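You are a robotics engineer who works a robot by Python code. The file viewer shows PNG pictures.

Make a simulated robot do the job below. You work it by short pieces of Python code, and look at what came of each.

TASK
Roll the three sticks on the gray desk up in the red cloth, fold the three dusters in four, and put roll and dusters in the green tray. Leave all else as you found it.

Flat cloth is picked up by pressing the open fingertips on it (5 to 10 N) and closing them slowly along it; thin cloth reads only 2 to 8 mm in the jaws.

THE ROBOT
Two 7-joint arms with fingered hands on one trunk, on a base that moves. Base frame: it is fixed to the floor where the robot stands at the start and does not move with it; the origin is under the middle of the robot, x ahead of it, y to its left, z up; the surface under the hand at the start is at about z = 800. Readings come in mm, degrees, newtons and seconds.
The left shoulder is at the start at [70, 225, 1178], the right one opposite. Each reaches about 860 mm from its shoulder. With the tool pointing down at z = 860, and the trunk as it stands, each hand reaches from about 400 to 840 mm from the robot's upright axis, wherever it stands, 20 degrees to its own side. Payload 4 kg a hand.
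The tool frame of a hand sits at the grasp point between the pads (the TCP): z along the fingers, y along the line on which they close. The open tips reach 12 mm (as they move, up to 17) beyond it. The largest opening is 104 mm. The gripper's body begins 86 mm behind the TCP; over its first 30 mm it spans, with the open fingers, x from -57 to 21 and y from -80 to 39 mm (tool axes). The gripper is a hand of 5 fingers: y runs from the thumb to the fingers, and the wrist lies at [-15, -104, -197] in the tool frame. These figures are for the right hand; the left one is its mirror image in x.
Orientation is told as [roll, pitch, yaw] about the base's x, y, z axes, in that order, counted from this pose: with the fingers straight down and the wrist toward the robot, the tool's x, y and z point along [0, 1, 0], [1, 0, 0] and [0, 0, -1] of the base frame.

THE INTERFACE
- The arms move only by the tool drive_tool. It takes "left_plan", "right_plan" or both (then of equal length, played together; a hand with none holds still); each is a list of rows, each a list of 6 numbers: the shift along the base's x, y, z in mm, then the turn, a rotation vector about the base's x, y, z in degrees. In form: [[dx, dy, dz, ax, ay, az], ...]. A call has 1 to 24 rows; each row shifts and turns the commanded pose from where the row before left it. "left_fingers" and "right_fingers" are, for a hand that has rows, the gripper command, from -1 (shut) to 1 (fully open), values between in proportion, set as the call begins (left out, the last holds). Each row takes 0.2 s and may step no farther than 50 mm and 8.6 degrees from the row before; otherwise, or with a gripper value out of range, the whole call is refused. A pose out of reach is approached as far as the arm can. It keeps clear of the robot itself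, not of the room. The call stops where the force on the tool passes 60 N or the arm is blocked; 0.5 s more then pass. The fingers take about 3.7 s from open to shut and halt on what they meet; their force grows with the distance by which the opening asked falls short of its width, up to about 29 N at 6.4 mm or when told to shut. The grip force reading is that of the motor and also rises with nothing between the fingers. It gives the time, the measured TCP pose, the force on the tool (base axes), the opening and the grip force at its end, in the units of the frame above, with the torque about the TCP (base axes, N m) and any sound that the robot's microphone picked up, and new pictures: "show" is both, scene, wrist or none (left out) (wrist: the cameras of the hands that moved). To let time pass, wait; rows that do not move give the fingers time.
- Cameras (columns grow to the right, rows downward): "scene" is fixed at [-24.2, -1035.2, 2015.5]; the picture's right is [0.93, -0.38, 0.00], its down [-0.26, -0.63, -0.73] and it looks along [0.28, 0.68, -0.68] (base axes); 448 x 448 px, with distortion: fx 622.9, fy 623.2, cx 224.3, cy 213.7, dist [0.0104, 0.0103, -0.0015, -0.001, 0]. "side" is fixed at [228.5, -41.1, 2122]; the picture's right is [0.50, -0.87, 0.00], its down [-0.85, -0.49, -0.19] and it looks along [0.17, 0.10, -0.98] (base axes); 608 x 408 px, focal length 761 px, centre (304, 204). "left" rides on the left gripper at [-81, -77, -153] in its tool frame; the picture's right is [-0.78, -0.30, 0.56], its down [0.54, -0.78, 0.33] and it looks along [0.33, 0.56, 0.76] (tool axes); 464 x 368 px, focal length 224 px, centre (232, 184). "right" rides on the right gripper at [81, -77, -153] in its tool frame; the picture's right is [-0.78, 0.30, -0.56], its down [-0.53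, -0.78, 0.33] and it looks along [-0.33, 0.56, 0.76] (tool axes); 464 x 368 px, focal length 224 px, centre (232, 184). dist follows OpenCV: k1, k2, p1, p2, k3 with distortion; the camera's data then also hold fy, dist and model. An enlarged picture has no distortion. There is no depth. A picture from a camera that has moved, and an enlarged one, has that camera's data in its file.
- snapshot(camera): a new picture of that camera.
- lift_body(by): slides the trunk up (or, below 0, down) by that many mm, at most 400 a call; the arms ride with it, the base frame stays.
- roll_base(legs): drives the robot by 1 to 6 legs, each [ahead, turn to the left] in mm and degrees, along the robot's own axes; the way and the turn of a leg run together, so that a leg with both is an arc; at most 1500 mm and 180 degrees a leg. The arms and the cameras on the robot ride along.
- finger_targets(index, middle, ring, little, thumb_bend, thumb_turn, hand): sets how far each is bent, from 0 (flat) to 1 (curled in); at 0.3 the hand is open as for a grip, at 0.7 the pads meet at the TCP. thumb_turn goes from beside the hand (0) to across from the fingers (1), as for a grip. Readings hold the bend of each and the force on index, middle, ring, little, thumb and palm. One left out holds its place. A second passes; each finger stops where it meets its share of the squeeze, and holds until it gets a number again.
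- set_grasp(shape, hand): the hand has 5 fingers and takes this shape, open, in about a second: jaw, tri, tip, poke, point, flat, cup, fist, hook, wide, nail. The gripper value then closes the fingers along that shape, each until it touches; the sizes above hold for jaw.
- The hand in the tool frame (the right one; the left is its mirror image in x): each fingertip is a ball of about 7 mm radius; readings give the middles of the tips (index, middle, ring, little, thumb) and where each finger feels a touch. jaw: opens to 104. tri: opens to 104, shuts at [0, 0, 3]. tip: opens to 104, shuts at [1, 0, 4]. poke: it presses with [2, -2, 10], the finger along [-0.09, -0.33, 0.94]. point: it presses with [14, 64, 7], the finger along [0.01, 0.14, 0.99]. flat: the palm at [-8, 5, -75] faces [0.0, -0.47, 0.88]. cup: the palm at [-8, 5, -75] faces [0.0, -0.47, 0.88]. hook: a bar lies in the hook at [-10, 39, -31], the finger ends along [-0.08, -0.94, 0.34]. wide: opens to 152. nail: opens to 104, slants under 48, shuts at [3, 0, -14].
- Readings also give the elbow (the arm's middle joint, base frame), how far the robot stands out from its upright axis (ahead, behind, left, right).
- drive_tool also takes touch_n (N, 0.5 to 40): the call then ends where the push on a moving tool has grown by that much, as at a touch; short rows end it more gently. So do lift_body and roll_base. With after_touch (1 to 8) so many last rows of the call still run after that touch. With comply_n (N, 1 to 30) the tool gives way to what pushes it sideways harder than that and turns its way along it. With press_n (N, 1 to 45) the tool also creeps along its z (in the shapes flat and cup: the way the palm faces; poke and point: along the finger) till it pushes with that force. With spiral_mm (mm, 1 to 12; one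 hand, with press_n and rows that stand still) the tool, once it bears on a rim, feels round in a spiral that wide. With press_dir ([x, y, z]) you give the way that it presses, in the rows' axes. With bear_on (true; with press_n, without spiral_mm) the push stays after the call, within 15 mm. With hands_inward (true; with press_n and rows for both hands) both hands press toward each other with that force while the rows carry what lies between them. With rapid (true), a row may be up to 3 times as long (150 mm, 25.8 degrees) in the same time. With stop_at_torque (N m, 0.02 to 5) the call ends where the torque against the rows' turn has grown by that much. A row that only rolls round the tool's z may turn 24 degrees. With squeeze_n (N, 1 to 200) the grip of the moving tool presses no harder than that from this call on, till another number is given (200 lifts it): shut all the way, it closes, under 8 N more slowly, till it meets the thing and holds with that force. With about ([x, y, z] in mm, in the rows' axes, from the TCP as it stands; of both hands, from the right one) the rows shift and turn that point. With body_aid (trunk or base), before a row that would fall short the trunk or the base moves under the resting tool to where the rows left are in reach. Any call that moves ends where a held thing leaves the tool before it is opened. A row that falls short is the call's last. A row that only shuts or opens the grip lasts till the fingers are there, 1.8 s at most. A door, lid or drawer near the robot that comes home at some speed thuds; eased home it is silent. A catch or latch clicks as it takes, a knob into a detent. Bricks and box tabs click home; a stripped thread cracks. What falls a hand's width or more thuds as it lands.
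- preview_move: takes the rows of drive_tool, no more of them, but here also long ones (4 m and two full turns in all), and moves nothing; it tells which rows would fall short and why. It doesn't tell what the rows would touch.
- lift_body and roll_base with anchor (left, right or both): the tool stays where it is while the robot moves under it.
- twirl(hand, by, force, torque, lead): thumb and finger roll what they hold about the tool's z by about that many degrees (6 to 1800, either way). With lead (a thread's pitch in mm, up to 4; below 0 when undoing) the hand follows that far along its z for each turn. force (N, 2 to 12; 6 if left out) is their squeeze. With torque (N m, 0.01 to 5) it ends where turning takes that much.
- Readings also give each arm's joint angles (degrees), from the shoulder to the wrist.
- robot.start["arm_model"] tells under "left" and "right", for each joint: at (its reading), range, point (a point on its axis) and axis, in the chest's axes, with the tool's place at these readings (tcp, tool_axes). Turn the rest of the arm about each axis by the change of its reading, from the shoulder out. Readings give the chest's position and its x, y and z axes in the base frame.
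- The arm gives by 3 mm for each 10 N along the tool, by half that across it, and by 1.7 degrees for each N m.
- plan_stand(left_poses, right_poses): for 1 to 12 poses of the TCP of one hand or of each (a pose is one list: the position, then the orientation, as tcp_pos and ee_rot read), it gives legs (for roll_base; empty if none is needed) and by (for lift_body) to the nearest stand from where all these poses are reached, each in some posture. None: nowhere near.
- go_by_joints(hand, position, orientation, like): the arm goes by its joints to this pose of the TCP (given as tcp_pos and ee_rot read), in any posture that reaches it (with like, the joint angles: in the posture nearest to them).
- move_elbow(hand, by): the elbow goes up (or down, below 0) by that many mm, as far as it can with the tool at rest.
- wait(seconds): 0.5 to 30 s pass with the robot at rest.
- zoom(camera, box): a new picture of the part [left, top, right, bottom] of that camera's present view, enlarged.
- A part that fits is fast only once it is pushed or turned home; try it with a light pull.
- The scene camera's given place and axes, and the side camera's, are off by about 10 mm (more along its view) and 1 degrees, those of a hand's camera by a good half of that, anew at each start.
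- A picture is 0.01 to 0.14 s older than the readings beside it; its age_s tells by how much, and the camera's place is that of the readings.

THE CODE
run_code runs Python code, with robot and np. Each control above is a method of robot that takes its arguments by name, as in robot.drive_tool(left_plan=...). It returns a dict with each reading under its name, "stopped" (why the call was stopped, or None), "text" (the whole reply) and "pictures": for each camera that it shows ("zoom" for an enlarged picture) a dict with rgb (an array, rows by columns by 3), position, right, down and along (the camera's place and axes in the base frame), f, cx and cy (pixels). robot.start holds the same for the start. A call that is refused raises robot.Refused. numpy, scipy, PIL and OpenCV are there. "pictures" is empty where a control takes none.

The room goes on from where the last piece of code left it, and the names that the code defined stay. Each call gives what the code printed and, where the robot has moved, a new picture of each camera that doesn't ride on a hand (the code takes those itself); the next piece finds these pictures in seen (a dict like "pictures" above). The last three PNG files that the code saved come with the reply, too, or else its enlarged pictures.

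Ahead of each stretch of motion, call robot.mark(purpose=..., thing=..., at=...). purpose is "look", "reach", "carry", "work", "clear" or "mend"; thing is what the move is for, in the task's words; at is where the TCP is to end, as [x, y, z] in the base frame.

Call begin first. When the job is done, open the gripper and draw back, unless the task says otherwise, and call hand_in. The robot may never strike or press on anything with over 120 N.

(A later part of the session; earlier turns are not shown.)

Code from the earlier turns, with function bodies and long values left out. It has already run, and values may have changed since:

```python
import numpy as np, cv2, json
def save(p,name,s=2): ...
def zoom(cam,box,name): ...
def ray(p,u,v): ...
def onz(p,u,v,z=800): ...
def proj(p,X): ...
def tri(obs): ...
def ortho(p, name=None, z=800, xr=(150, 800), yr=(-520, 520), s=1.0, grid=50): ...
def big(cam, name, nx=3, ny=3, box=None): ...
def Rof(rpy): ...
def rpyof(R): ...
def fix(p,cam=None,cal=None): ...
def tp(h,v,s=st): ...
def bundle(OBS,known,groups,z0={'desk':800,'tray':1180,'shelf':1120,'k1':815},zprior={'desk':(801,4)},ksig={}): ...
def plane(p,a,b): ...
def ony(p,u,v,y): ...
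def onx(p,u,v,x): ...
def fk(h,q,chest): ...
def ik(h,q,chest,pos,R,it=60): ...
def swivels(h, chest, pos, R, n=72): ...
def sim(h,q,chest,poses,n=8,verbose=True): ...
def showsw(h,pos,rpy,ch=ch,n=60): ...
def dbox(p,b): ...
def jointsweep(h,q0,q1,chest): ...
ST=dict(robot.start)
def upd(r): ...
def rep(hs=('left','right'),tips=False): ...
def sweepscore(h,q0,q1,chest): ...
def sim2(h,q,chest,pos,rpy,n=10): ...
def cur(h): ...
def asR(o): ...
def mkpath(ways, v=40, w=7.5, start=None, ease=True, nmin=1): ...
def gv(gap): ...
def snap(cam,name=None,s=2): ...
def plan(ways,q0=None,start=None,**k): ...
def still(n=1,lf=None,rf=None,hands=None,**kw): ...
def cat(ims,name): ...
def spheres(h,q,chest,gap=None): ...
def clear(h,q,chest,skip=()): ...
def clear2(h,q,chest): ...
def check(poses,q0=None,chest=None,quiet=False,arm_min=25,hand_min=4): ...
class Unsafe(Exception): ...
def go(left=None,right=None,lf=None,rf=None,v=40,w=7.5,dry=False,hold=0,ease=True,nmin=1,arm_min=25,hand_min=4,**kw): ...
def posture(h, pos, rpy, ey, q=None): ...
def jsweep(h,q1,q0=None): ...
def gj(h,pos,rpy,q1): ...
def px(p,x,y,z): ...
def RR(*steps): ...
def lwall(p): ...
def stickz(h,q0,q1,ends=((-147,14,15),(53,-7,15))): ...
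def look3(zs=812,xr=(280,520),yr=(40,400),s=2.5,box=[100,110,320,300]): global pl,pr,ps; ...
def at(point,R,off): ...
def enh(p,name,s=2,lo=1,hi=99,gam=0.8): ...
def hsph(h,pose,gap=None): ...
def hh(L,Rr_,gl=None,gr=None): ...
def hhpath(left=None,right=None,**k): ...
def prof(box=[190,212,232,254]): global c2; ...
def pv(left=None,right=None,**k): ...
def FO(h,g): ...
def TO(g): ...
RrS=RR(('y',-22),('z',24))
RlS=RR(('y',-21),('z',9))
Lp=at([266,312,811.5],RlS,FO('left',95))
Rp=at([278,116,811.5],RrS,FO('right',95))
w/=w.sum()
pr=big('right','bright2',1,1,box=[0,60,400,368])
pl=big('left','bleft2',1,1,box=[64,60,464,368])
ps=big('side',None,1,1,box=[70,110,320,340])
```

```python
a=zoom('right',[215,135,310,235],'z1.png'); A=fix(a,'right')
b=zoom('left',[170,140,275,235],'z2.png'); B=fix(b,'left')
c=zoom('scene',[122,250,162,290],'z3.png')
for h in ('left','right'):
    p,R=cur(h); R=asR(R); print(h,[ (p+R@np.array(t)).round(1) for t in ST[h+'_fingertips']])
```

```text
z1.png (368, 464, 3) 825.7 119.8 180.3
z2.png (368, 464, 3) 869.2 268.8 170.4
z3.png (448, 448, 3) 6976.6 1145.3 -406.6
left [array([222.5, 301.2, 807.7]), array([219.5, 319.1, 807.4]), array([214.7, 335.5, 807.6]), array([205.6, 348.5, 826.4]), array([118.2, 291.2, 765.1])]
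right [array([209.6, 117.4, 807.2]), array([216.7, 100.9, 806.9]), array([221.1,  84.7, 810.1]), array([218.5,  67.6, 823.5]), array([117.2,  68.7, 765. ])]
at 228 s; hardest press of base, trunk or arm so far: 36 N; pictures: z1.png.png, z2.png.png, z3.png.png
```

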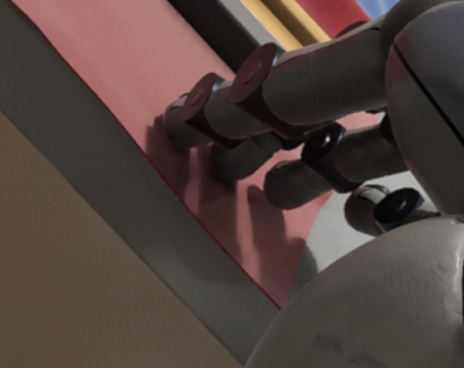

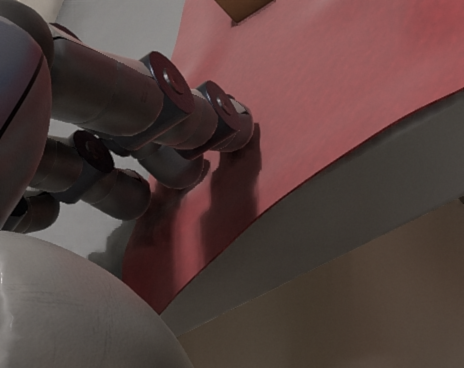

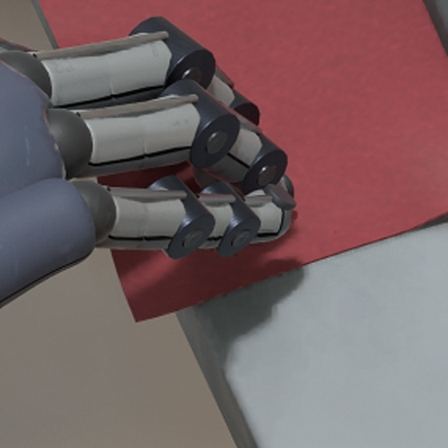

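```python
C=fix(c,'scene')
print('right corner',tri([(A,282,309),(C,135,321)]))
for u,v in [(282,309),(230,255),(185,203),(150,160),(100,100)]: print((u,v),[onz(A,u,v,z).round(1) for z in (801,797)])
for u,v in [(160,314),(200,270),(260,215),(320,170),(400,122)]: print((u,v),[onz(B,u,v,z).round(1) for z in (801,797)])
print('rim bottom',onx(A,245,366,199).round(1),onx(B,300,275,199).round(1))
```

```text
right corner (array([186.3,  67.4, 801.4]), [0.7, 0.7])
(282, 309) [array([188.2,  67.5, 801. ]), array([195.8,  65.5, 797. ])]
(230, 255) [array([187.8,  85.8, 801. ]), array([195.4,  84.6, 797. ])]
(185, 203) [array([189.4, 102.5, 801. ]), array([197. , 102.1, 797. ])]
(150, 160) [array([191.6, 116.2, 801. ]), array([199.3, 116.4, 797. ])]
(100, 100) [array([194.3, 136. , 801. ]), array([202.2, 137. , 797. ])]
(160, 314) [array([175.3, 322.1, 801. ]), array([180.1, 326.8, 797. ])]
(200, 270) [array([183., 311., 801.]), array([188. , 315.3, 797. ])]
(260, 215) [array([190.8, 293.9, 801. ]), array([196.2, 297.5, 797. ])]
(320, 170) [array([195.1, 277. , 801. ]), array([200.7, 280. , 797. ])]
(400, 122) [array([196.7, 255.9, 801. ]), array([202.3, 258.1, 797. ])]
rim bottom [199.   58.1 775.1] [199.  304.6 771.9]
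at 228 s; hardest press of base, trunk or arm so far: 36 N; pictures: none, as the robot has not moved
```

```python
r=upd(robot.drive_tool(left_plan=[[-1,0,0,0,0,0]]*2,right_plan=[[-2.5,0,0,0,0,0]]*2,press_n=5.5,press_dir=[0,0,-1]))
pl_,Rl_=cur('left'); pr_,Rr_=cur('right')
go(left=[(pl_+[0,0,7],RlS)],right=[(pr_+[0,0,7],RrS)],v=8)
RrS2=RR(('y',-22),('z',20))
Lt=at([188,310,788.5],RlS,TO(50)); Rt=at([188,88,788],RrS2,TO(50))
print(Lt[0],Rt[0],hh(Lt,Rt,50,50))
for T in (Lt,Rt): print('fingers',(T[0]+T[1]@np.array(FO('x',50))).round(1))
robot.mark(purpose='reach',thing='near edge of the red cloth',at=Lt[0].round(0).tolist())
go(left=[Lt],right=[Rt],lf=gv(50),rf=gv(50),v=7,hold=1)
rep()
for h in ('left','right'):
    p,R=cur(h); R=asR(R); print(h,[ (p+R@np.array(t)).round(1) for t in ST[h+'_fingertips']])
a=zoom('right',[190,170,310,280],'z1.png'); A=fix(a,'right')
b=zoom('left',[170,170,290,280],'z2.png'); B=fix(b,'left')
c=zoom('scene',[122,250,162,290],'z3.png')
```

```text
[217.  314.6 802.8] [215.3  97.9 802.8] (30, 15, 15)
fingers [248.  319.5 810.3]
fingers [244.7 108.6 810.9]
t 232.1 stopped None chest [-141.8, -0.1, 1319.2]
left [215.4, 315.4, 801.5] [0.4, -20.2, 8.9] F [-1.5, 0.7, 1.2] gap 49.4 grip 0.0 ff [0.0, 0.1, 0.0, 0.1, 0.1, 0.0] 
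   q [-36.3, 12.4, 5.0, 111.0, -9.7, -19.9, 26.4] elbow [-246.0, 298.0, 1047.9] clear 67 ('hand8', 'lwall')
right [215.6, 98.6, 803.0] [0.0, -22.1, 20.1] F [-1.3, -0.2, 2.3] gap 49.0 grip 0.0 ff [0.0, 0.1, 0.0, 0.1, 0.0, 0.0] 
   q [22.2, 12.4, -93.3, 93.3, -38.7, -67.6, 87.9] elbow [51.0, -276.0, 1016.0] clear 221 ('fore0.0', 'table')
left [array([248.8, 314.6, 809.5]), array([245.3, 331.1, 807.2]), array([240.7, 348.3, 811.4]), array([237. , 362.4, 825.1]), array([185.6, 310.9, 786.1])]
right [array([242.9, 114.9, 811.2]), array([248.4,  98.6, 811.5]), array([252.6,  83.1, 815.5]), array([255.5,  69.1, 827.5]), array([188.2,  88.3, 787.4])]
z1.png (368, 464, 3) 750.7 171.8 46.8
z2.png (368, 464, 3) 750.7 238.7 46.8
z3.png (448, 448, 3) 6976.6 1145.3 -406.6
at 232 s; hardest press of base, trunk or arm so far: 36 N; pictures: scene, side, z1.png.png, z2.png.png, z3.png.png
```

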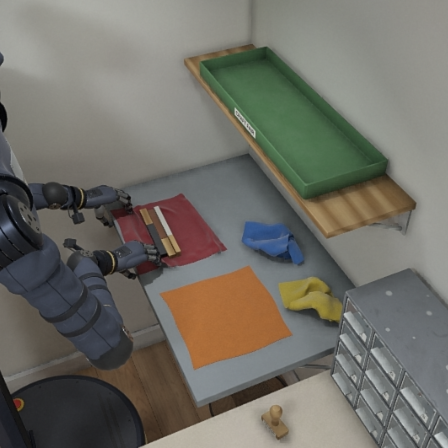

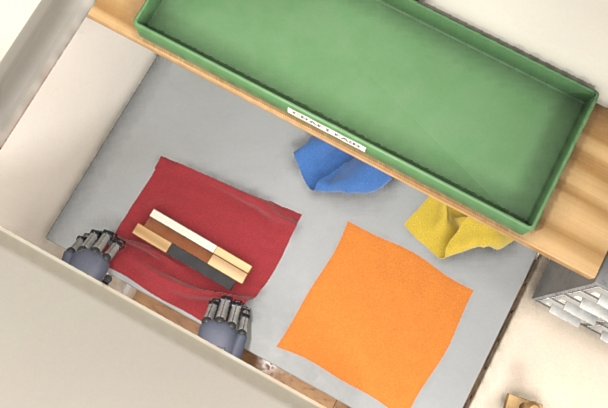

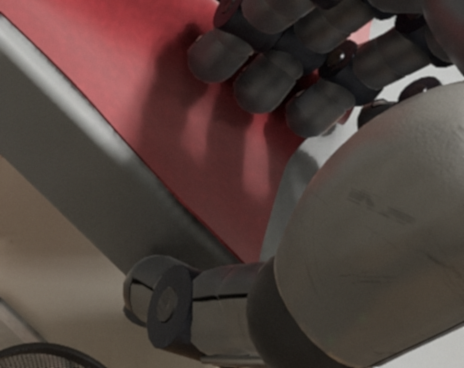

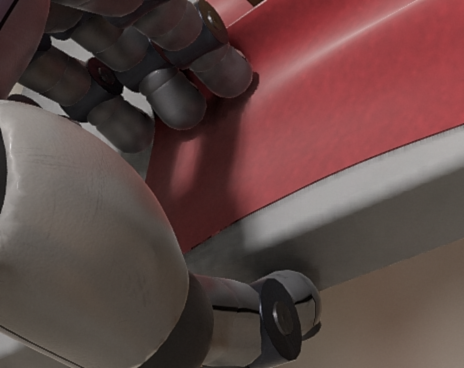

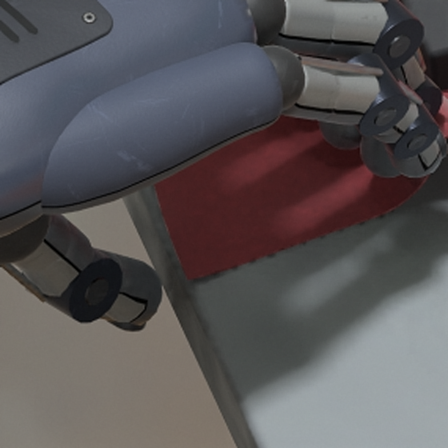

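```python
robot.mark(purpose='mend',thing='near edge of the red cloth: draw it over the rim',at=[197,312,796])
RlS=RR(('y',-28),('z',9)); RrS2=RR(('y',-28),('z',20))
go(left=[at([247.5,319,808.5],RlS,FO('l',49))],right=[at([245.5,108,807.5],RrS2,FO('l',49))],v=10,w=3)
r=still(3,hands=['left','right'],press_n=5.5,press_dir=[0,0,-1])
w=np.array([0.6,1,1,1,0.6]); w/=w.sum()
r=upd(robot.drive_tool(left_plan=[[-20*k,-3*k,0,0,0,0] for k in w],right_plan=[[-21*k,0,0,0,0,0] for k in w],press_n=5.5,press_dir=[0,0,-1]))
rep()
def tipsb(hs=('left','right')):
    for h in hs:
        p,R=cur(h); R=asR(R); print(h,[ (p+R@np.array(t)).round(1).tolist() for t in ST[h+'_fingertips']])
tipsb()
a=zoom('right',[190,150,310,260],'z1.png'); A=fix(a,'right')
b=zoom('left',[170,150,290,260],'z2.png'); B=fix(b,'left')
ps=big('side',None,1,1,box=[70,110,320,340]); ortho(fix(ps),'o1.png',z=801,xr=(170,490),yr=(40,400),s=2.5)
```

```text
{'left_touch': [None, None, None, None, [-0.3, -28.9, 5.4]]}
{'left_mean force': [-5.19, 1.49, 4.46], 'left_touch': [None, None, None, None, [-1.6, -28.8, 5.7]], 'right_mean force': [0.56, -0.53, 3.9], 'hardest press of base, trunk or arm so far': '36 N', 'stops so far': 1}
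t 236.0 stopped None chest [-141.9, -0.4, 1319.2]
left [201.5, 311.2, 795.2] [0.0, -28.9, 8.9] F [1.6, 0.6, 4.3] gap 51.3 grip 0.1 ff [0.1, 0.0, 0.1, 0.1, 0.0, 0.0] 
   q [-38.9, 4.7, 9.0, 106.0, -14.3, -2.5, 24.8] elbow [-262.0, 256.0, 1051.0] clear 72 ('hand8', 'lwall')
right [196.3, 97.6, 796.0] [0.0, -28.0, 20.0] F [2.5, 0.0, 5.0] gap 50.2 grip 0.0 ff [0.0, 0.0, 0.0, 0.0, 0.0, 0.1] 
   q [18.5, 12.5, -95.5, 90.7, -50.3, -68.1, 94.5] elbow [30.0, -277.0, 1009.1] clear 213 ('fore0.0', 'table')
left [[233.4, 310.3, 807.7], [230.0, 326.8, 807.5], [225.1, 343.8, 809.4], [219.4, 357.7, 822.6], [174.5, 306.9, 776.7]]
right [[222.6, 113.5, 807.4], [228.6, 97.5, 808.2], [232.0, 81.5, 811.5], [233.6, 67.1, 823.1], [170.5, 88.0, 777.5]]
z1.png (368, 464, 3) 750.7 171.8 113.7
z2.png (368, 464, 3) 750.7 238.7 113.7
at 236 s; hardest press of base, trunk or arm so far: 36 N; pictures: scene, side, z1.png.png, z2.png.png, o1.png
```

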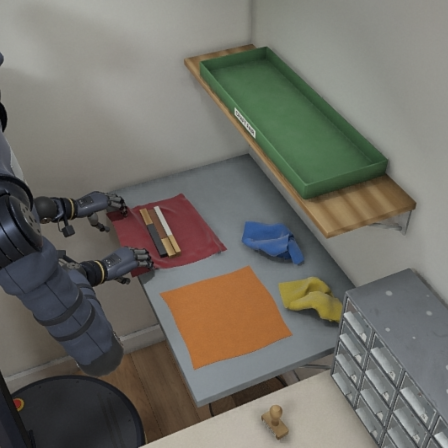

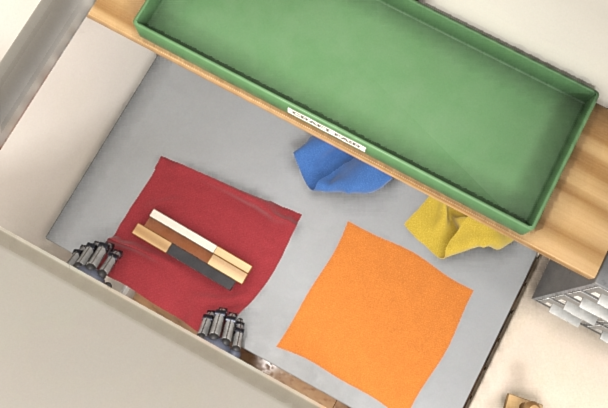

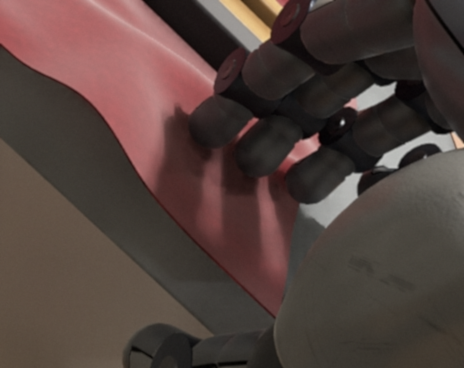

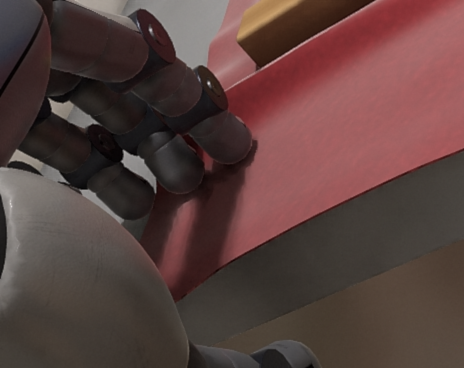

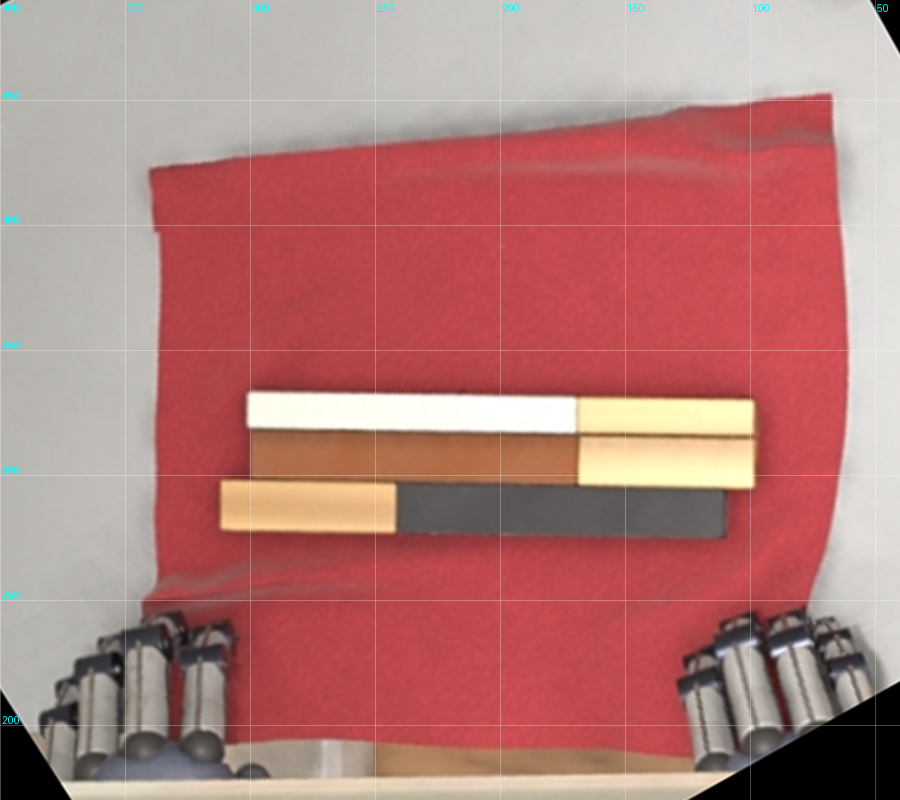

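```python
for u,v in [(275,315),(225,265),(165,208),(130,160),(100,112),(60,82)]: print((u,v),[onz(A,u,v,z).round(1) for z in (801,797)])
for u,v in [(178,298),(220,267),(280,232),(350,198),(440,160)]: print((u,v),[onz(B,u,v,z).round(1) for z in (801,797)])
```

```text
(275, 315) [array([183.4,  75.4, 801. ]), array([190.2,  72.9, 797. ])]
(225, 265) [array([184.5,  91.6, 801. ]), array([191.3,  89.9, 797. ])]
(165, 208) [array([184.7, 110.9, 801. ]), array([191.6, 110.1, 797. ])]
(130, 160) [array([190. , 124.4, 801. ]), array([197.1, 124.1, 797. ])]
(100, 112) [array([197.3, 137.7, 801. ]), array([204.8, 138.1, 797. ])]
(60, 82) [array([194.5, 149.6, 801. ]), array([201.9, 150.6, 797. ])]
(178, 298) [array([187.3, 322.9, 801. ]), array([192.3, 327.9, 797. ])]
(220, 267) [array([191.3, 310.3, 801. ]), array([196.5, 314.7, 797. ])]
(280, 232) [array([193.5, 292.4, 801. ]), array([198.8, 296.1, 797. ])]
(350, 198) [array([193.7, 273.2, 801. ]), array([199., 276., 797.])]
(440, 160) [array([192.2, 251.2, 801. ]), array([197.5, 253.1, 797. ])]
at 236 s; hardest press of base, trunk or arm so far: 36 N; pictures: none, as the robot has not moved
```

```python
r=upd(robot.drive_tool(left_plan=[[-3,0,0,0,0,0],[-3,0,0,0,0,0],[-2.5,0,0,0,0,0]],press_n=5.5,press_dir=[0,0,-1]))
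r=upd(robot.drive_tool(left_plan=[[0,0,5,0,0,0],[0,0,4,0,0,0]],right_plan=[[0,0,5,0,0,0],[0,0,4,0,0,0]]))
tipsb()
Lt=at([187,311,788.5],RlS,TO(42)); Rt=at([187,95,788.5],RrS2,TO(42))
robot.mark(purpose='reach',thing='near edge of the red cloth',at=Lt[0].round(0).tolist())
for T in (Lt,Rt): print('fingers',(T[0]+T[1]@np.array(FO('x',42))).round(1))
go(left=[Lt],right=[Rt],lf=gv(42),rf=gv(42),v=6,hold=1)
rep(); tipsb()
a=zoom('right',[190,170,310,280],'z1.png'); A=fix(a,'right')
b=zoom('left',[170,170,290,280],'z2.png'); B=fix(b,'left')
c=zoom('scene',[122,250,162,290],'z3.png')
```

```text
left [[221.1, 311.1, 810.4], [215.1, 327.2, 809.6], [213.6, 344.4, 813.6], [208.0, 358.3, 826.9], [161.4, 306.8, 781.4]]
right [[222.2, 114.3, 814.1], [227.7, 98.1, 814.0], [231.5, 82.4, 818.2], [233.2, 68.0, 829.9], [169.9, 88.8, 784.5]]
fingers [236.9 318.9 813.8]
fingers [234.5 112.3 813.8]
t 239.4 stopped None chest [-141.4, 0.2, 1319.2]
left [211.2, 314.4, 804.0] [-0.1, -28.1, 9.1] F [-1.1, 0.0, -2.3] gap 42.6 grip 0.0 ff [0.0, 0.0, 0.0, 0.0, 0.0, 0.0] 
   q [-38.2, 6.5, 8.4, 107.9, -13.2, -6.2, 25.3] elbow [-258.0, 266.0, 1050.0] clear 68 ('hand8', 'lwall')
right [210.3, 102.7, 804.6] [-0.3, -28.1, 20.1] F [-0.3, -0.9, 2.6] gap 42.1 grip 0.0 ff [0.0, 0.1, 0.1, 0.0, 0.0, 0.0] 
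   q [19.5, 12.0, -94.1, 91.1, -48.7, -67.5, 92.5] elbow [36.0, -274.0, 1011.0] clear 216 ('fore0.0', 'table')
left [[238.1, 312.8, 814.3], [236.4, 330.0, 813.7], [233.2, 346.1, 817.1], [225.2, 360.0, 829.0], [187.3, 310.8, 787.3]]
right [[233.1, 117.1, 814.3], [238.9, 101.5, 814.1], [243.8, 87.4, 818.5], [246.0, 70.4, 830.4], [188.0, 93.9, 788.1]]
z1.png (368, 464, 3) 750.7 171.8 46.8
z2.png (368, 464, 3) 750.7 238.7 46.8
z3.png (448, 448, 3) 6976.6 1145.3 -406.6
at 239 s; hardest press of base, trunk or arm so far: 36 N; pictures: scene, side, z1.png.png, z2.png.png, z3.png.png
```

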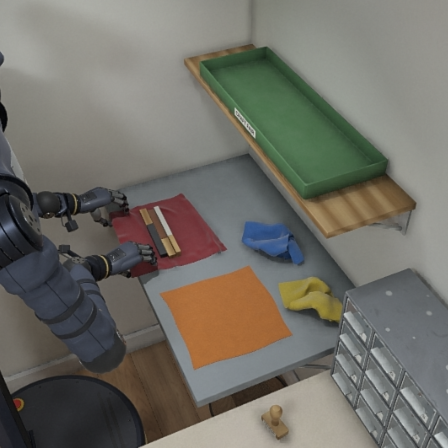

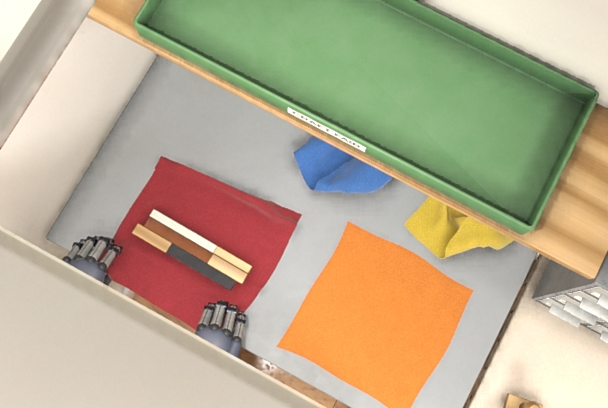

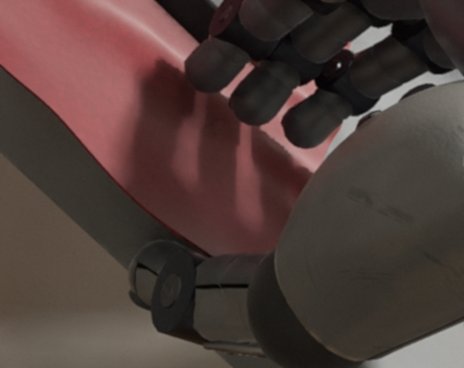

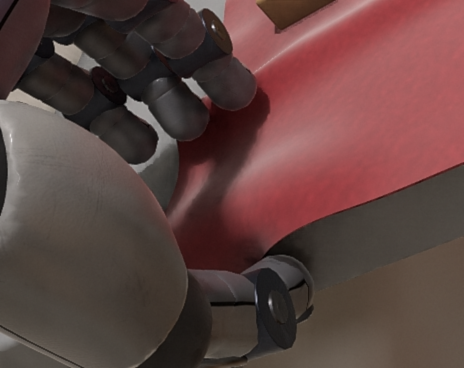

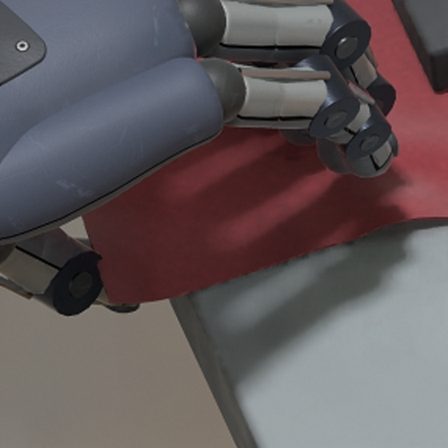

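```python
RlS3=RR(('y',-24),('z',9)); RrS3=RR(('y',-24),('z',20))
go(left=[at([187.5,311,796],RlS,TO(42)),at([189,311,804],RlS3,TO(42))],right=[at([188,94,796],RrS2,TO(42)),at([189.5,94,804],RrS3,TO(42))],v=6,w=3)
rep(); tipsb()
a=zoom('right',[190,170,310,280],'z1.png'); A=fix(a,'right')
b=zoom('left',[170,170,290,280],'z2.png'); B=fix(b,'left')
c=zoom('scene',[118,248,158,288],'z3.png')
```

```text
t 240.7 stopped None chest [-141.7, 0.0, 1319.2]
left [213.2, 314.1, 818.5] [-0.1, -24.0, 8.7] F [-0.5, 0.5, -2.8] gap 42.8 grip 0.0 ff [0.0, 0.1, 0.0, 0.0, 0.0, 0.1] 
   q [-38.5, 11.0, 6.4, 113.0, -10.4, -15.8, 26.2] elbow [-257.0, 290.0, 1054.0] clear 68 ('hand8', 'lwall')
right [212.6, 102.6, 818.9] [0.4, -24.1, 19.8] F [-0.2, -0.7, 0.9] gap 42.1 grip 0.0 ff [0.0, 0.0, 0.0, 0.0, 0.0, 0.0] 
   q [20.5, 12.6, -91.9, 95.7, -41.4, -68.4, 86.5] elbow [42.0, -277.0, 1013.0] clear 217 ('fore0.0', 'table')
left [[240.8, 312.4, 826.9], [239.1, 329.6, 826.2], [236.3, 345.8, 829.7], [229.2, 359.9, 841.9], [188.1, 310.5, 803.6]]
right [[236.0, 117.1, 826.8], [241.8, 101.5, 826.4], [247.0, 87.5, 830.7], [250.0, 70.6, 842.6], [189.2, 93.6, 804.1]]
z1.png (368, 464, 3) 750.7 171.8 46.8
z2.png (368, 464, 3) 750.7 238.7 46.8
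z3.png (448, 448, 3) 6976.6 1189.7 -383.9
at 241 s; hardest press of base, trunk or arm so far: 36 N; pictures: scene, side, z1.png.png, z2.png.png, z3.png.png
```

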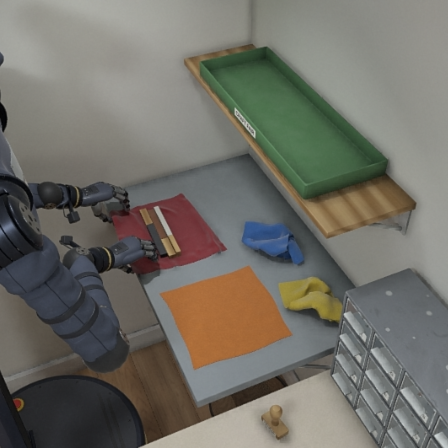

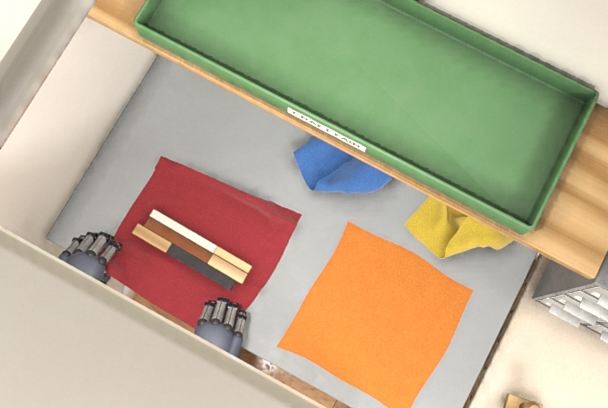

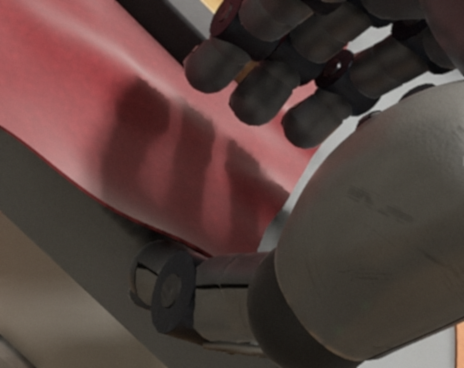

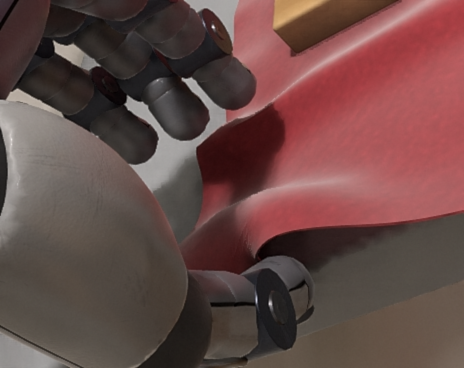

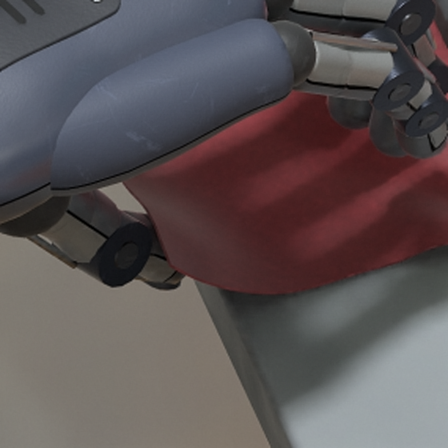

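```python
Lt=at([191,311,807],RlS3,TO(0)); Rt=at([192,94,807],RrS3,TO(0))
dl=Lt[0]-cur('left')[0]; dr=Rt[0]-cur('right')[0]; print(dl,dr)
w=np.array([0.5,1,1,1,1,1,1,0.8,0.4,0,0]); w/=w.sum()
r=upd(robot.drive_tool(left_plan=[list(dl*k)+[0,0,0] for k in w],right_plan=[list(dr*k)+[0,0,0] for k in w],left_fingers=-1,right_fingers=-1,squeeze_n=14))
rep(); tipsb()
a=zoom('right',[190,170,310,280],'z1.png'); A=fix(a,'right')
b=zoom('left',[170,170,290,280],'z2.png'); B=fix(b,'left')
c=zoom('scene',[112,245,152,285],'z3.png')
```

```text
[-16.6  -2.2  -5.9] [-15.2  -6.6  -6.3]
t 243.4 stopped None chest [-141.5, 0.1, 1319.3]
left [197.0, 312.4, 812.5] [-0.1, -24.0, 8.7] F [1.3, 0.8, -1.3] gap 0.0 grip 0.0 ff [0.0, 0.0, 0.0, 0.1, 0.1, 0.0] 
   q [-40.8, 9.5, 7.0, 112.8, -11.1, -13.0, 25.9] elbow [-269.0, 282.0, 1061.0] clear 70 ('hand8', 'lwall')
right [196.6, 96.6, 812.2] [0.4, -24.1, 19.8] F [0.5, 0.5, 2.0] gap 0.0 grip 13.5 ff [0.1, 0.0, 0.1, 0.0, 0.1, 0.0] 
   q [19.3, 13.5, -93.5, 96.2, -43.4, -69.2, 88.2] elbow [35.0, -283.0, 1012.0] clear 214 ('fore0.0', 'table')
left [[199.7, 307.1, 809.6], [196.8, 324.1, 808.9], [192.5, 339.9, 812.1], [187.0, 354.1, 823.9], [187.7, 311.6, 804.5]]
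right [[197.6, 105.6, 809.4], [204.7, 87.5, 809.8], [205.1, 69.8, 811.1], [207.8, 55.4, 824.2], [192.5, 94.4, 805.9]]
z1.png (368, 464, 3) 750.7 171.8 46.8
z2.png (368, 464, 3) 750.7 238.7 46.8
z3.png (448, 448, 3) 6976.6 1257.1 -350.5
at 245 s; hardest press of base, trunk or arm so far: 36 N; pictures: scene, side, z1.png.png, z2.png.png, z3.png.png
```

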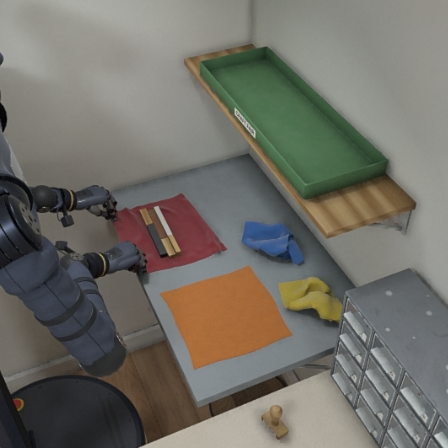

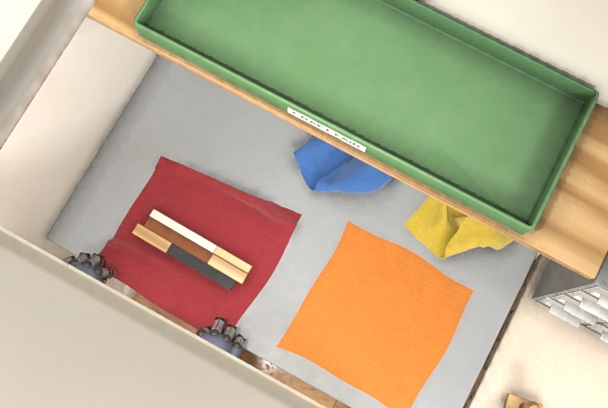

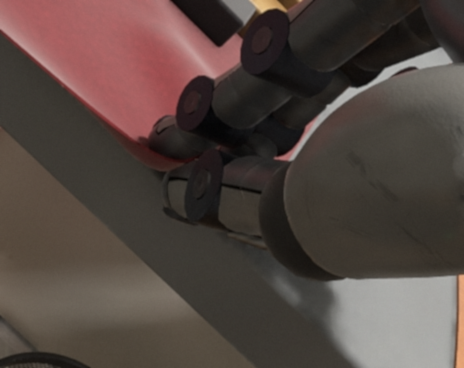

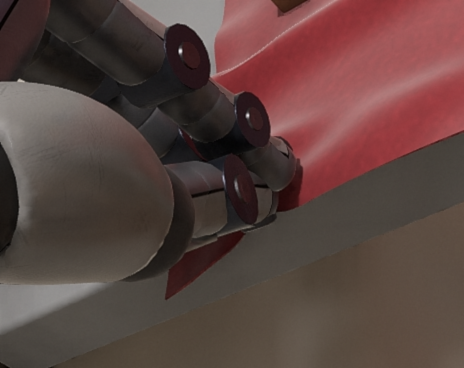

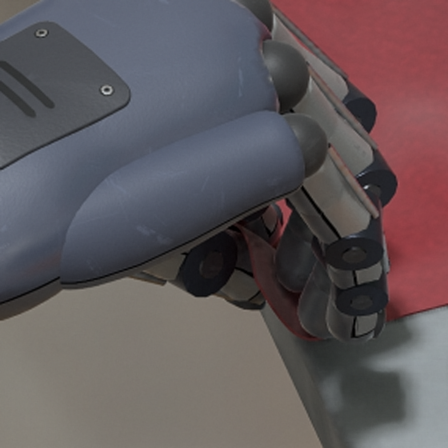

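```python
robot.mark(purpose='work',thing='red cloth: first flap over the sticks',at=[335,311,832])
pl_,_=cur('left'); pr_,_=cur('right')
go(left=[(pl_+[3,0,18],RR(('y',-22),('z',9)))],right=[(pr_+[3,0,18],RR(('y',-22),('z',19)))],v=8,w=3)
rep()
a=zoom('right',[170,170,310,290],'z1.png'); A=fix(a,'right')
b=zoom('left',[170,170,310,290],'z2.png'); B=fix(b,'left')
c=zoom('scene',[92,190,137,235],'z3.png')
```

```text
t 246.0 stopped None chest [-141.4, 0.4, 1319.3]
left [199.6, 312.7, 830.1] [0.1, -22.0, 9.2] F [0.1, -0.1, -2.8] gap 0.0 grip 2.6 ff [0.1, 0.1, 0.0, 0.0, 0.0, 0.0] 
   q [-41.1, 11.3, 6.6, 117.3, -9.6, -19.6, 26.0] elbow [-269.0, 292.0, 1063.0] clear 69 ('hand8', 'lwall')
right [200.4, 95.8, 830.3] [-0.2, -22.1, 19.1] F [-1.3, -0.8, 2.0] gap 0.0 grip 13.8 ff [0.0, 0.0, 0.0, 0.1, 0.0, 0.1] 
   q [19.9, 13.4, -91.6, 100.0, -39.2, -72.1, 83.3] elbow [38.0, -282.0, 1013.0] clear 216 ('fore0.0', 'table')
z1.png (368, 464, 3) 688.1 207.5 42.9
z2.png (368, 464, 3) 688.1 207.5 42.9
z3.png (448, 448, 3) 6205.8 1316.6 235.7
at 248 s; hardest press of base, trunk or arm so far: 36 N; pictures: scene, side, z1.png.png, z2.png.png, z3.png.png
```

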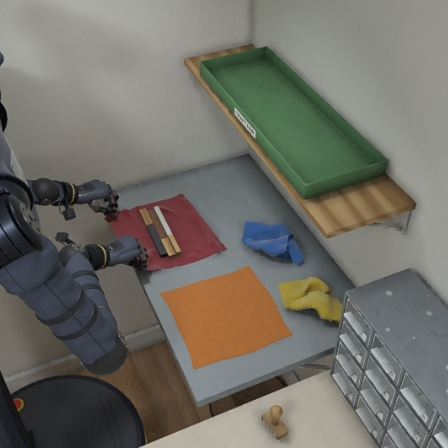

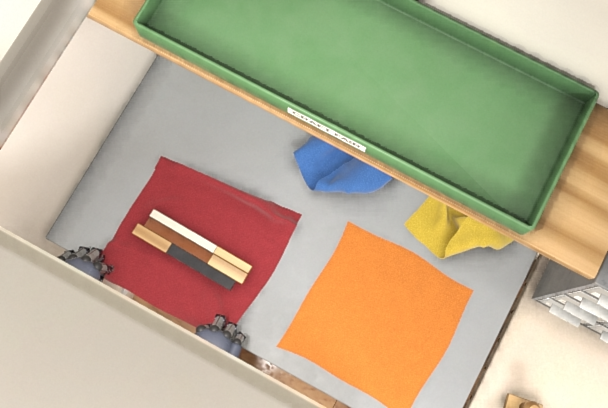

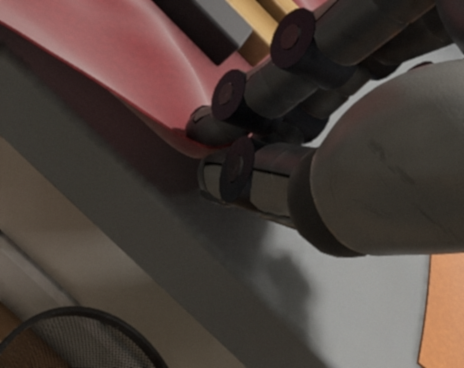

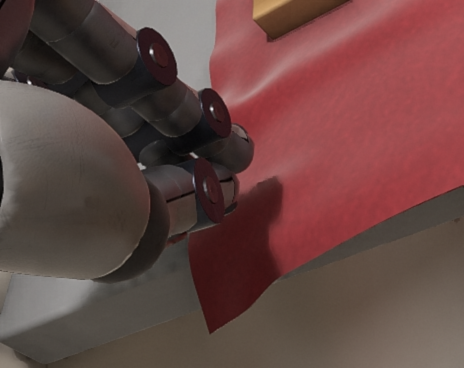

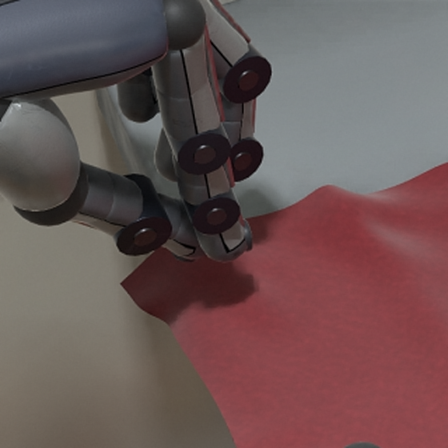

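```python
C=fix(c,'scene')
print('corner',tri([(B,210,333),(C,121,284)]),'kink',tri([(B,276,282),(C,168,322)]))
for u,v in [(245,310),(276,282),(330,248),(400,212),(460,185)]: print((u,v),[onz(B,u,v,z).round(1) for z in (801,797,793)])
print('side edge',[onz(B,u,v,801).round(1) for u,v in [(190,240),(196,275),(212,60)]])
```

```text
corner (array([178.7, 344.1, 785.8]), [0.8, 0.8]) kink (array([186.1, 317.3, 789.6]), [0.2, 0.2])
(245, 310) [array([173.5, 320.1, 801. ]), array([176. , 323.2, 797. ]), array([178.6, 326.2, 793. ])]
(276, 282) [array([178.6, 309.7, 801. ]), array([181.3, 312.5, 797. ]), array([184. , 315.2, 793. ])]
(330, 248) [array([183.1, 292.2, 801. ]), array([185.9, 294.5, 797. ]), array([188.7, 296.7, 793. ])]
(400, 212) [array([186.3, 271.1, 801. ]), array([189.2, 272.8, 797. ]), array([192.1, 274.5, 793. ])]
(460, 185) [array([187.8, 254.6, 801. ]), array([190.8, 255.8, 797. ]), array([193.7, 257. , 793. ])]
side edge [array([203. , 342.7, 801. ]), array([189.7, 339. , 801. ]), array([284.6, 339.2, 801. ])]
at 248 s; hardest press of base, trunk or arm so far: 36 N; pictures: none, as the robot has not moved
```

```python
robot.mark(purpose='mend',thing='near edge of the red cloth, left end',at=[197,307,814])
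G=72
W=[at([165,308,818],RR(('y',-25),('z',9)),TO(45)),at([156,305,796],RlS,TO(G)),at([160,305,777],RlS,TO(G)),at([178,305,775.5],RlS,TO(G)),at([189,305,777],RlS,TO(G))]
for w_ in W: print(w_[0].round(1),(w_[0]+w_[1]@np.array(FO('l',G))).round(1))
pl_,_=cur('left')
go(left=[(pl_+[-2,-1,3],RR(('y',-25),('z',9)))],lf=gv(G),nmin=9,ease=False)
go(left=W[1:],v=12,w=3)
rep(('left',)); tipsb(('left',))
b=zoom('left',[170,170,310,290],'z2.png'); B=fix(b,'left')
c=zoom('scene',[92,200,137,245],'z3.png')
```

```text
[190.7 312.1 833.2] [230.9 318.4 847.6]
[192.6 310.8 818.9] [232.1 317.1 835.4]
[196.6 310.8 799.9] [236.1 317.1 816.4]
[214.6 310.8 798.4] [254.1 317.1 814.9]
[225.6 310.8 799.9] [265.1 317.1 816.4]
{'left_touch': [None, None, None, None, [-1.1, -37.7, 5.4]]}
t 252.7 stopped None chest [-141.6, 0.1, 1319.3]
left [225.3, 311.0, 799.8] [-0.1, -27.9, 9.3] F [-2.0, 2.0, -2.1] gap 72.5 grip 0.0 ff [0.0, 0.0, 0.0, 0.0, 0.4, 0.1] 
   q [-35.5, 6.1, 7.8, 106.4, -13.1, -7.6, 24.4] elbow [-246.0, 263.0, 1041.0] clear 71 ('hand3', 'lwall')
left [[265.8, 311.8, 816.8], [262.5, 328.2, 815.7], [257.8, 344.6, 820.3], [252.3, 358.6, 831.1], [187.4, 304.7, 775.8]]
z2.png (368, 464, 3) 688.1 207.5 42.9
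z3.png (448, 448, 3) 6205.8 1316.6 135.8
at 253 s; hardest press of base, trunk or arm so far: 36 N; pictures: scene, side, z2.png.png, z3.png.png
```

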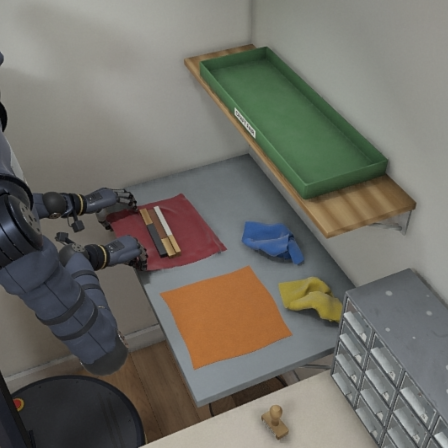

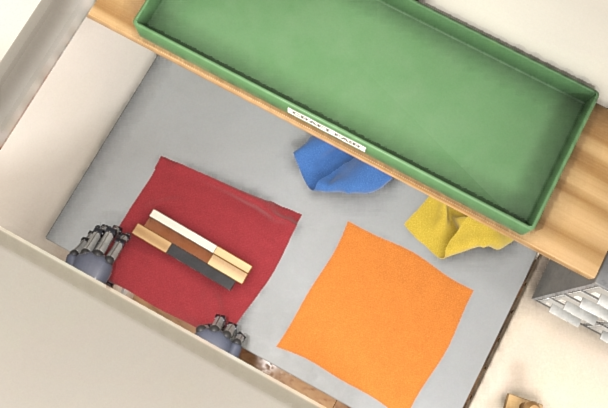

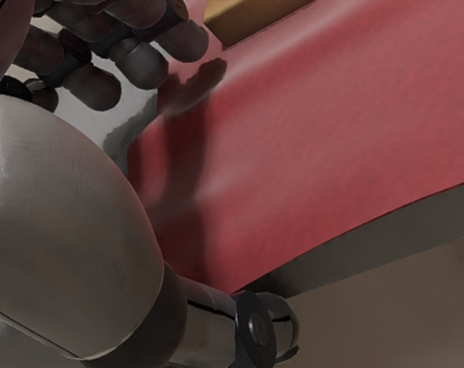

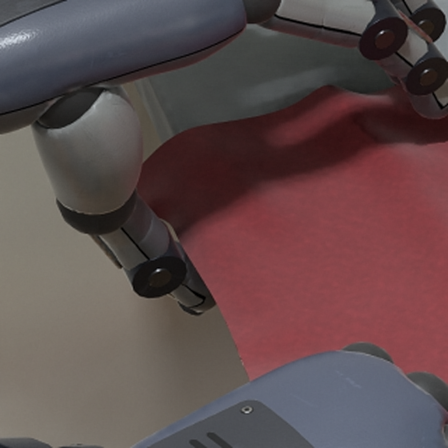

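```python
pl_,_=cur('left')
go(left=[(pl_+[-1.5,0,3],RlS),(pl_+[-1.5,0,18],RlS),(pl_+[0,0,29],RlS)],v=7,w=3)
rep(('left',)); tipsb(('left',))
b=zoom('left',[170,190,310,310],'z2.png'); B=fix(b,'left')
c=zoom('scene',[92,195,137,240],'z3.png')
```

```text
t 254.2 stopped None chest [-141.5, 0.2, 1319.3]
left [224.8, 310.4, 829.3] [-0.1, -27.9, 8.8] F [-0.3, 0.8, -2.4] gap 71.8 grip 0.1 ff [0.1, 0.0, 0.1, 0.0, 0.0, 0.0] 
   q [-37.7, 8.3, 7.3, 112.8, -11.6, -12.1, 24.8] elbow [-255.0, 275.0, 1049.0] clear 72 ('hand6', 'lwall')
left [[265.3, 310.8, 846.3], [262.2, 327.3, 845.2], [257.6, 343.7, 849.8], [252.2, 357.8, 860.6], [187.7, 304.5, 805.8]]
z2.png (368, 464, 3) 688.1 207.5 -18.4
z3.png (448, 448, 3) 6205.8 1316.6 186.1
at 254 s; hardest press of base, trunk or arm so far: 36 N; pictures: scene, side, z2.png.png, z3.png.png
```

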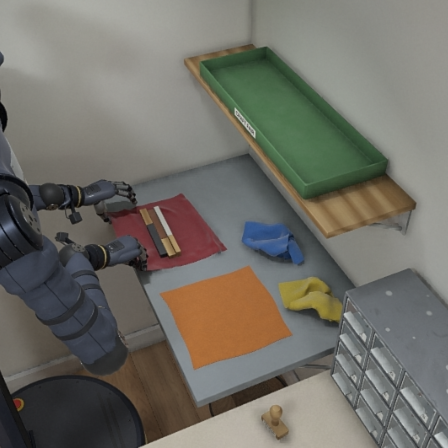

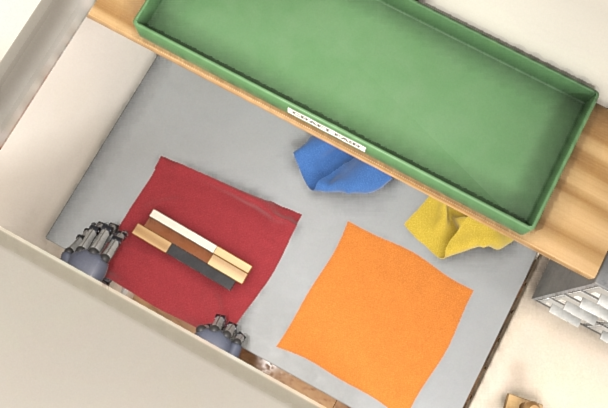

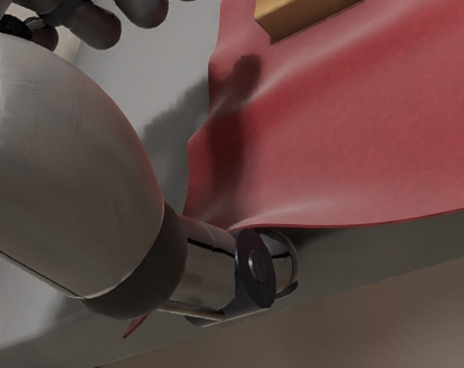

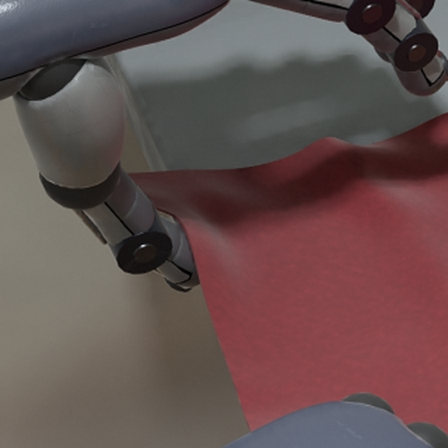

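```python
Lt=at([191,305,809],RlS,TO(0)); dl=Lt[0]-cur('left')[0]; print(dl)
w=np.array([0.3,0.8]+[1]*11+[0.6,0.2,0,0]); w/=w.sum()
r=upd(robot.drive_tool(left_plan=[list(dl*k)+[0,0,0] for k in w],left_fingers=-1,squeeze_n=14))
rep(); tipsb(('left',))
b=zoom('left',[170,170,310,290],'z2.png'); B=fix(b,'left')
c=zoom('scene',[92,195,137,240],'z3.png')
```

```text
[-28.6  -4.6 -14.3]
t 260.8 stopped None chest [-141.4, 0.1, 1319.3]
left [197.1, 305.6, 815.2] [-0.1, -27.9, 8.8] F [6.1, -1.1, 2.6] gap 0.0 grip 14.1 ff [0.0, 0.0, 0.1, 0.1, 0.1, 0.1] 
   q [-41.3, 5.6, 8.2, 111.5, -12.8, -6.8, 24.1] elbow [-273.0, 260.0, 1060.0] clear 77 ('hand8', 'lwall')
right [200.1, 95.7, 830.1] [-0.2, -22.1, 19.1] F [-1.1, -1.0, 2.5] gap 0.0 grip 14.2 ff [0.1, 0.1, 0.1, 0.0, 0.1, 0.0] 
   q [19.8, 13.4, -91.6, 100.0, -39.2, -72.1, 83.3] elbow [38.0, -282.0, 1013.0] clear 216 ('fore0.0', 'table')
left [[201.4, 303.6, 813.2], [196.5, 317.5, 810.8], [193.0, 333.5, 815.7], [187.1, 346.9, 826.6], [188.9, 305.2, 808.2]]
z2.png (368, 464, 3) 688.1 207.5 42.9
z3.png (448, 448, 3) 6205.8 1316.6 186.1
at 262 s; hardest press of base, trunk or arm so far: 36 N; pictures: scene, side, z2.png.png, z3.png.png
```

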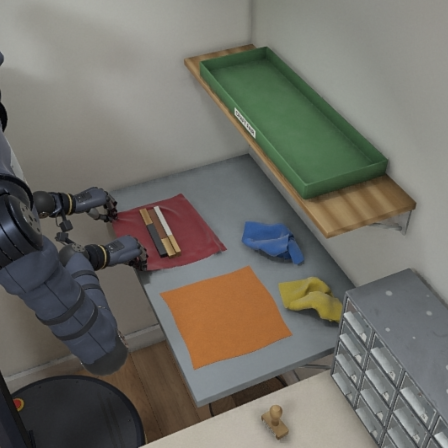

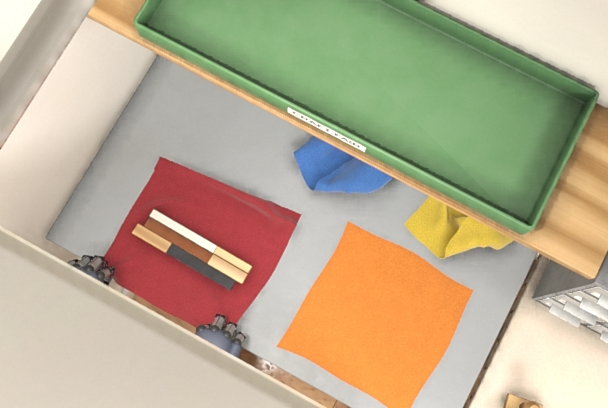

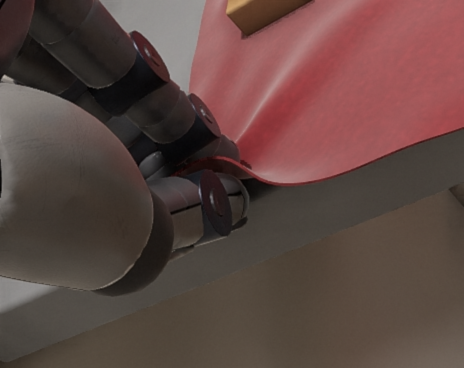

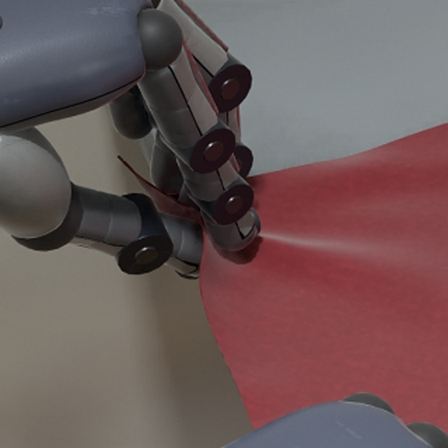

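```python
robot.mark(purpose='work',thing='red cloth: first flap over the sticks',at=[344,305,831])
def PL_(x,z,p,r=0,yaw=8,y=305): return at([x,y,z],RR(('y',p),('x',r),('z',yaw)),[0,0,3.3])
def PR_(x,z,p,r=0,yaw=15,y=97): return at([x,y,z],RR(('y',p),('x',r),('z',yaw)),[0,0,3.3])
L=[PL_(203,830,-25),PL_(220,853,-19),PL_(258,875,-7,-1),PL_(300,872,7,-2,7),PL_(329,848,20,-3,6),PL_(342,830,27,-3,5)]
Rw=[PR_(205,834,-20,1,19),PR_(220,853,-13,3,18),PR_(257,874,0,5,16),PR_(299,871,15,7,13),PR_(328,847,29,8,10),PR_(341,830,36,8,8)]
print(hhpath(L,Rw))
if go(left=L,right=Rw,dry=True,v=20,w=5):
    go(left=L[:4],right=Rw[:4],v=18,w=5)
    rep()
    a=zoom('right',[100,130,330,320],'z1.png')
    b=zoom('left',[140,130,370,320],'z2.png')
    c=zoom('scene',[110,180,210,280],'z3.png')
```

```text
(10, 15, 15)
 chk left 14 rows q [ 16.  27. -12.  85.  29. -86.  14.] elbow [  30.  369. 1040.] err 0.0 margin 19 arm -12 ('fore0.0', 'lwall') hand 63 ('hand10', 'desk')
 chk right 14 rows q [ 46.  -7. -61.  50.  42. -78.  40.] elbow [ 169. -166. 1101.] err 0.0 margin 16 arm 139 ('fore0.8', 'shelf') hand 60 ('hand8', 'desk')
14 rows; every row is in reach
at 264 s; hardest press of base, trunk or arm so far: 36 N; pictures: scene, side
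```

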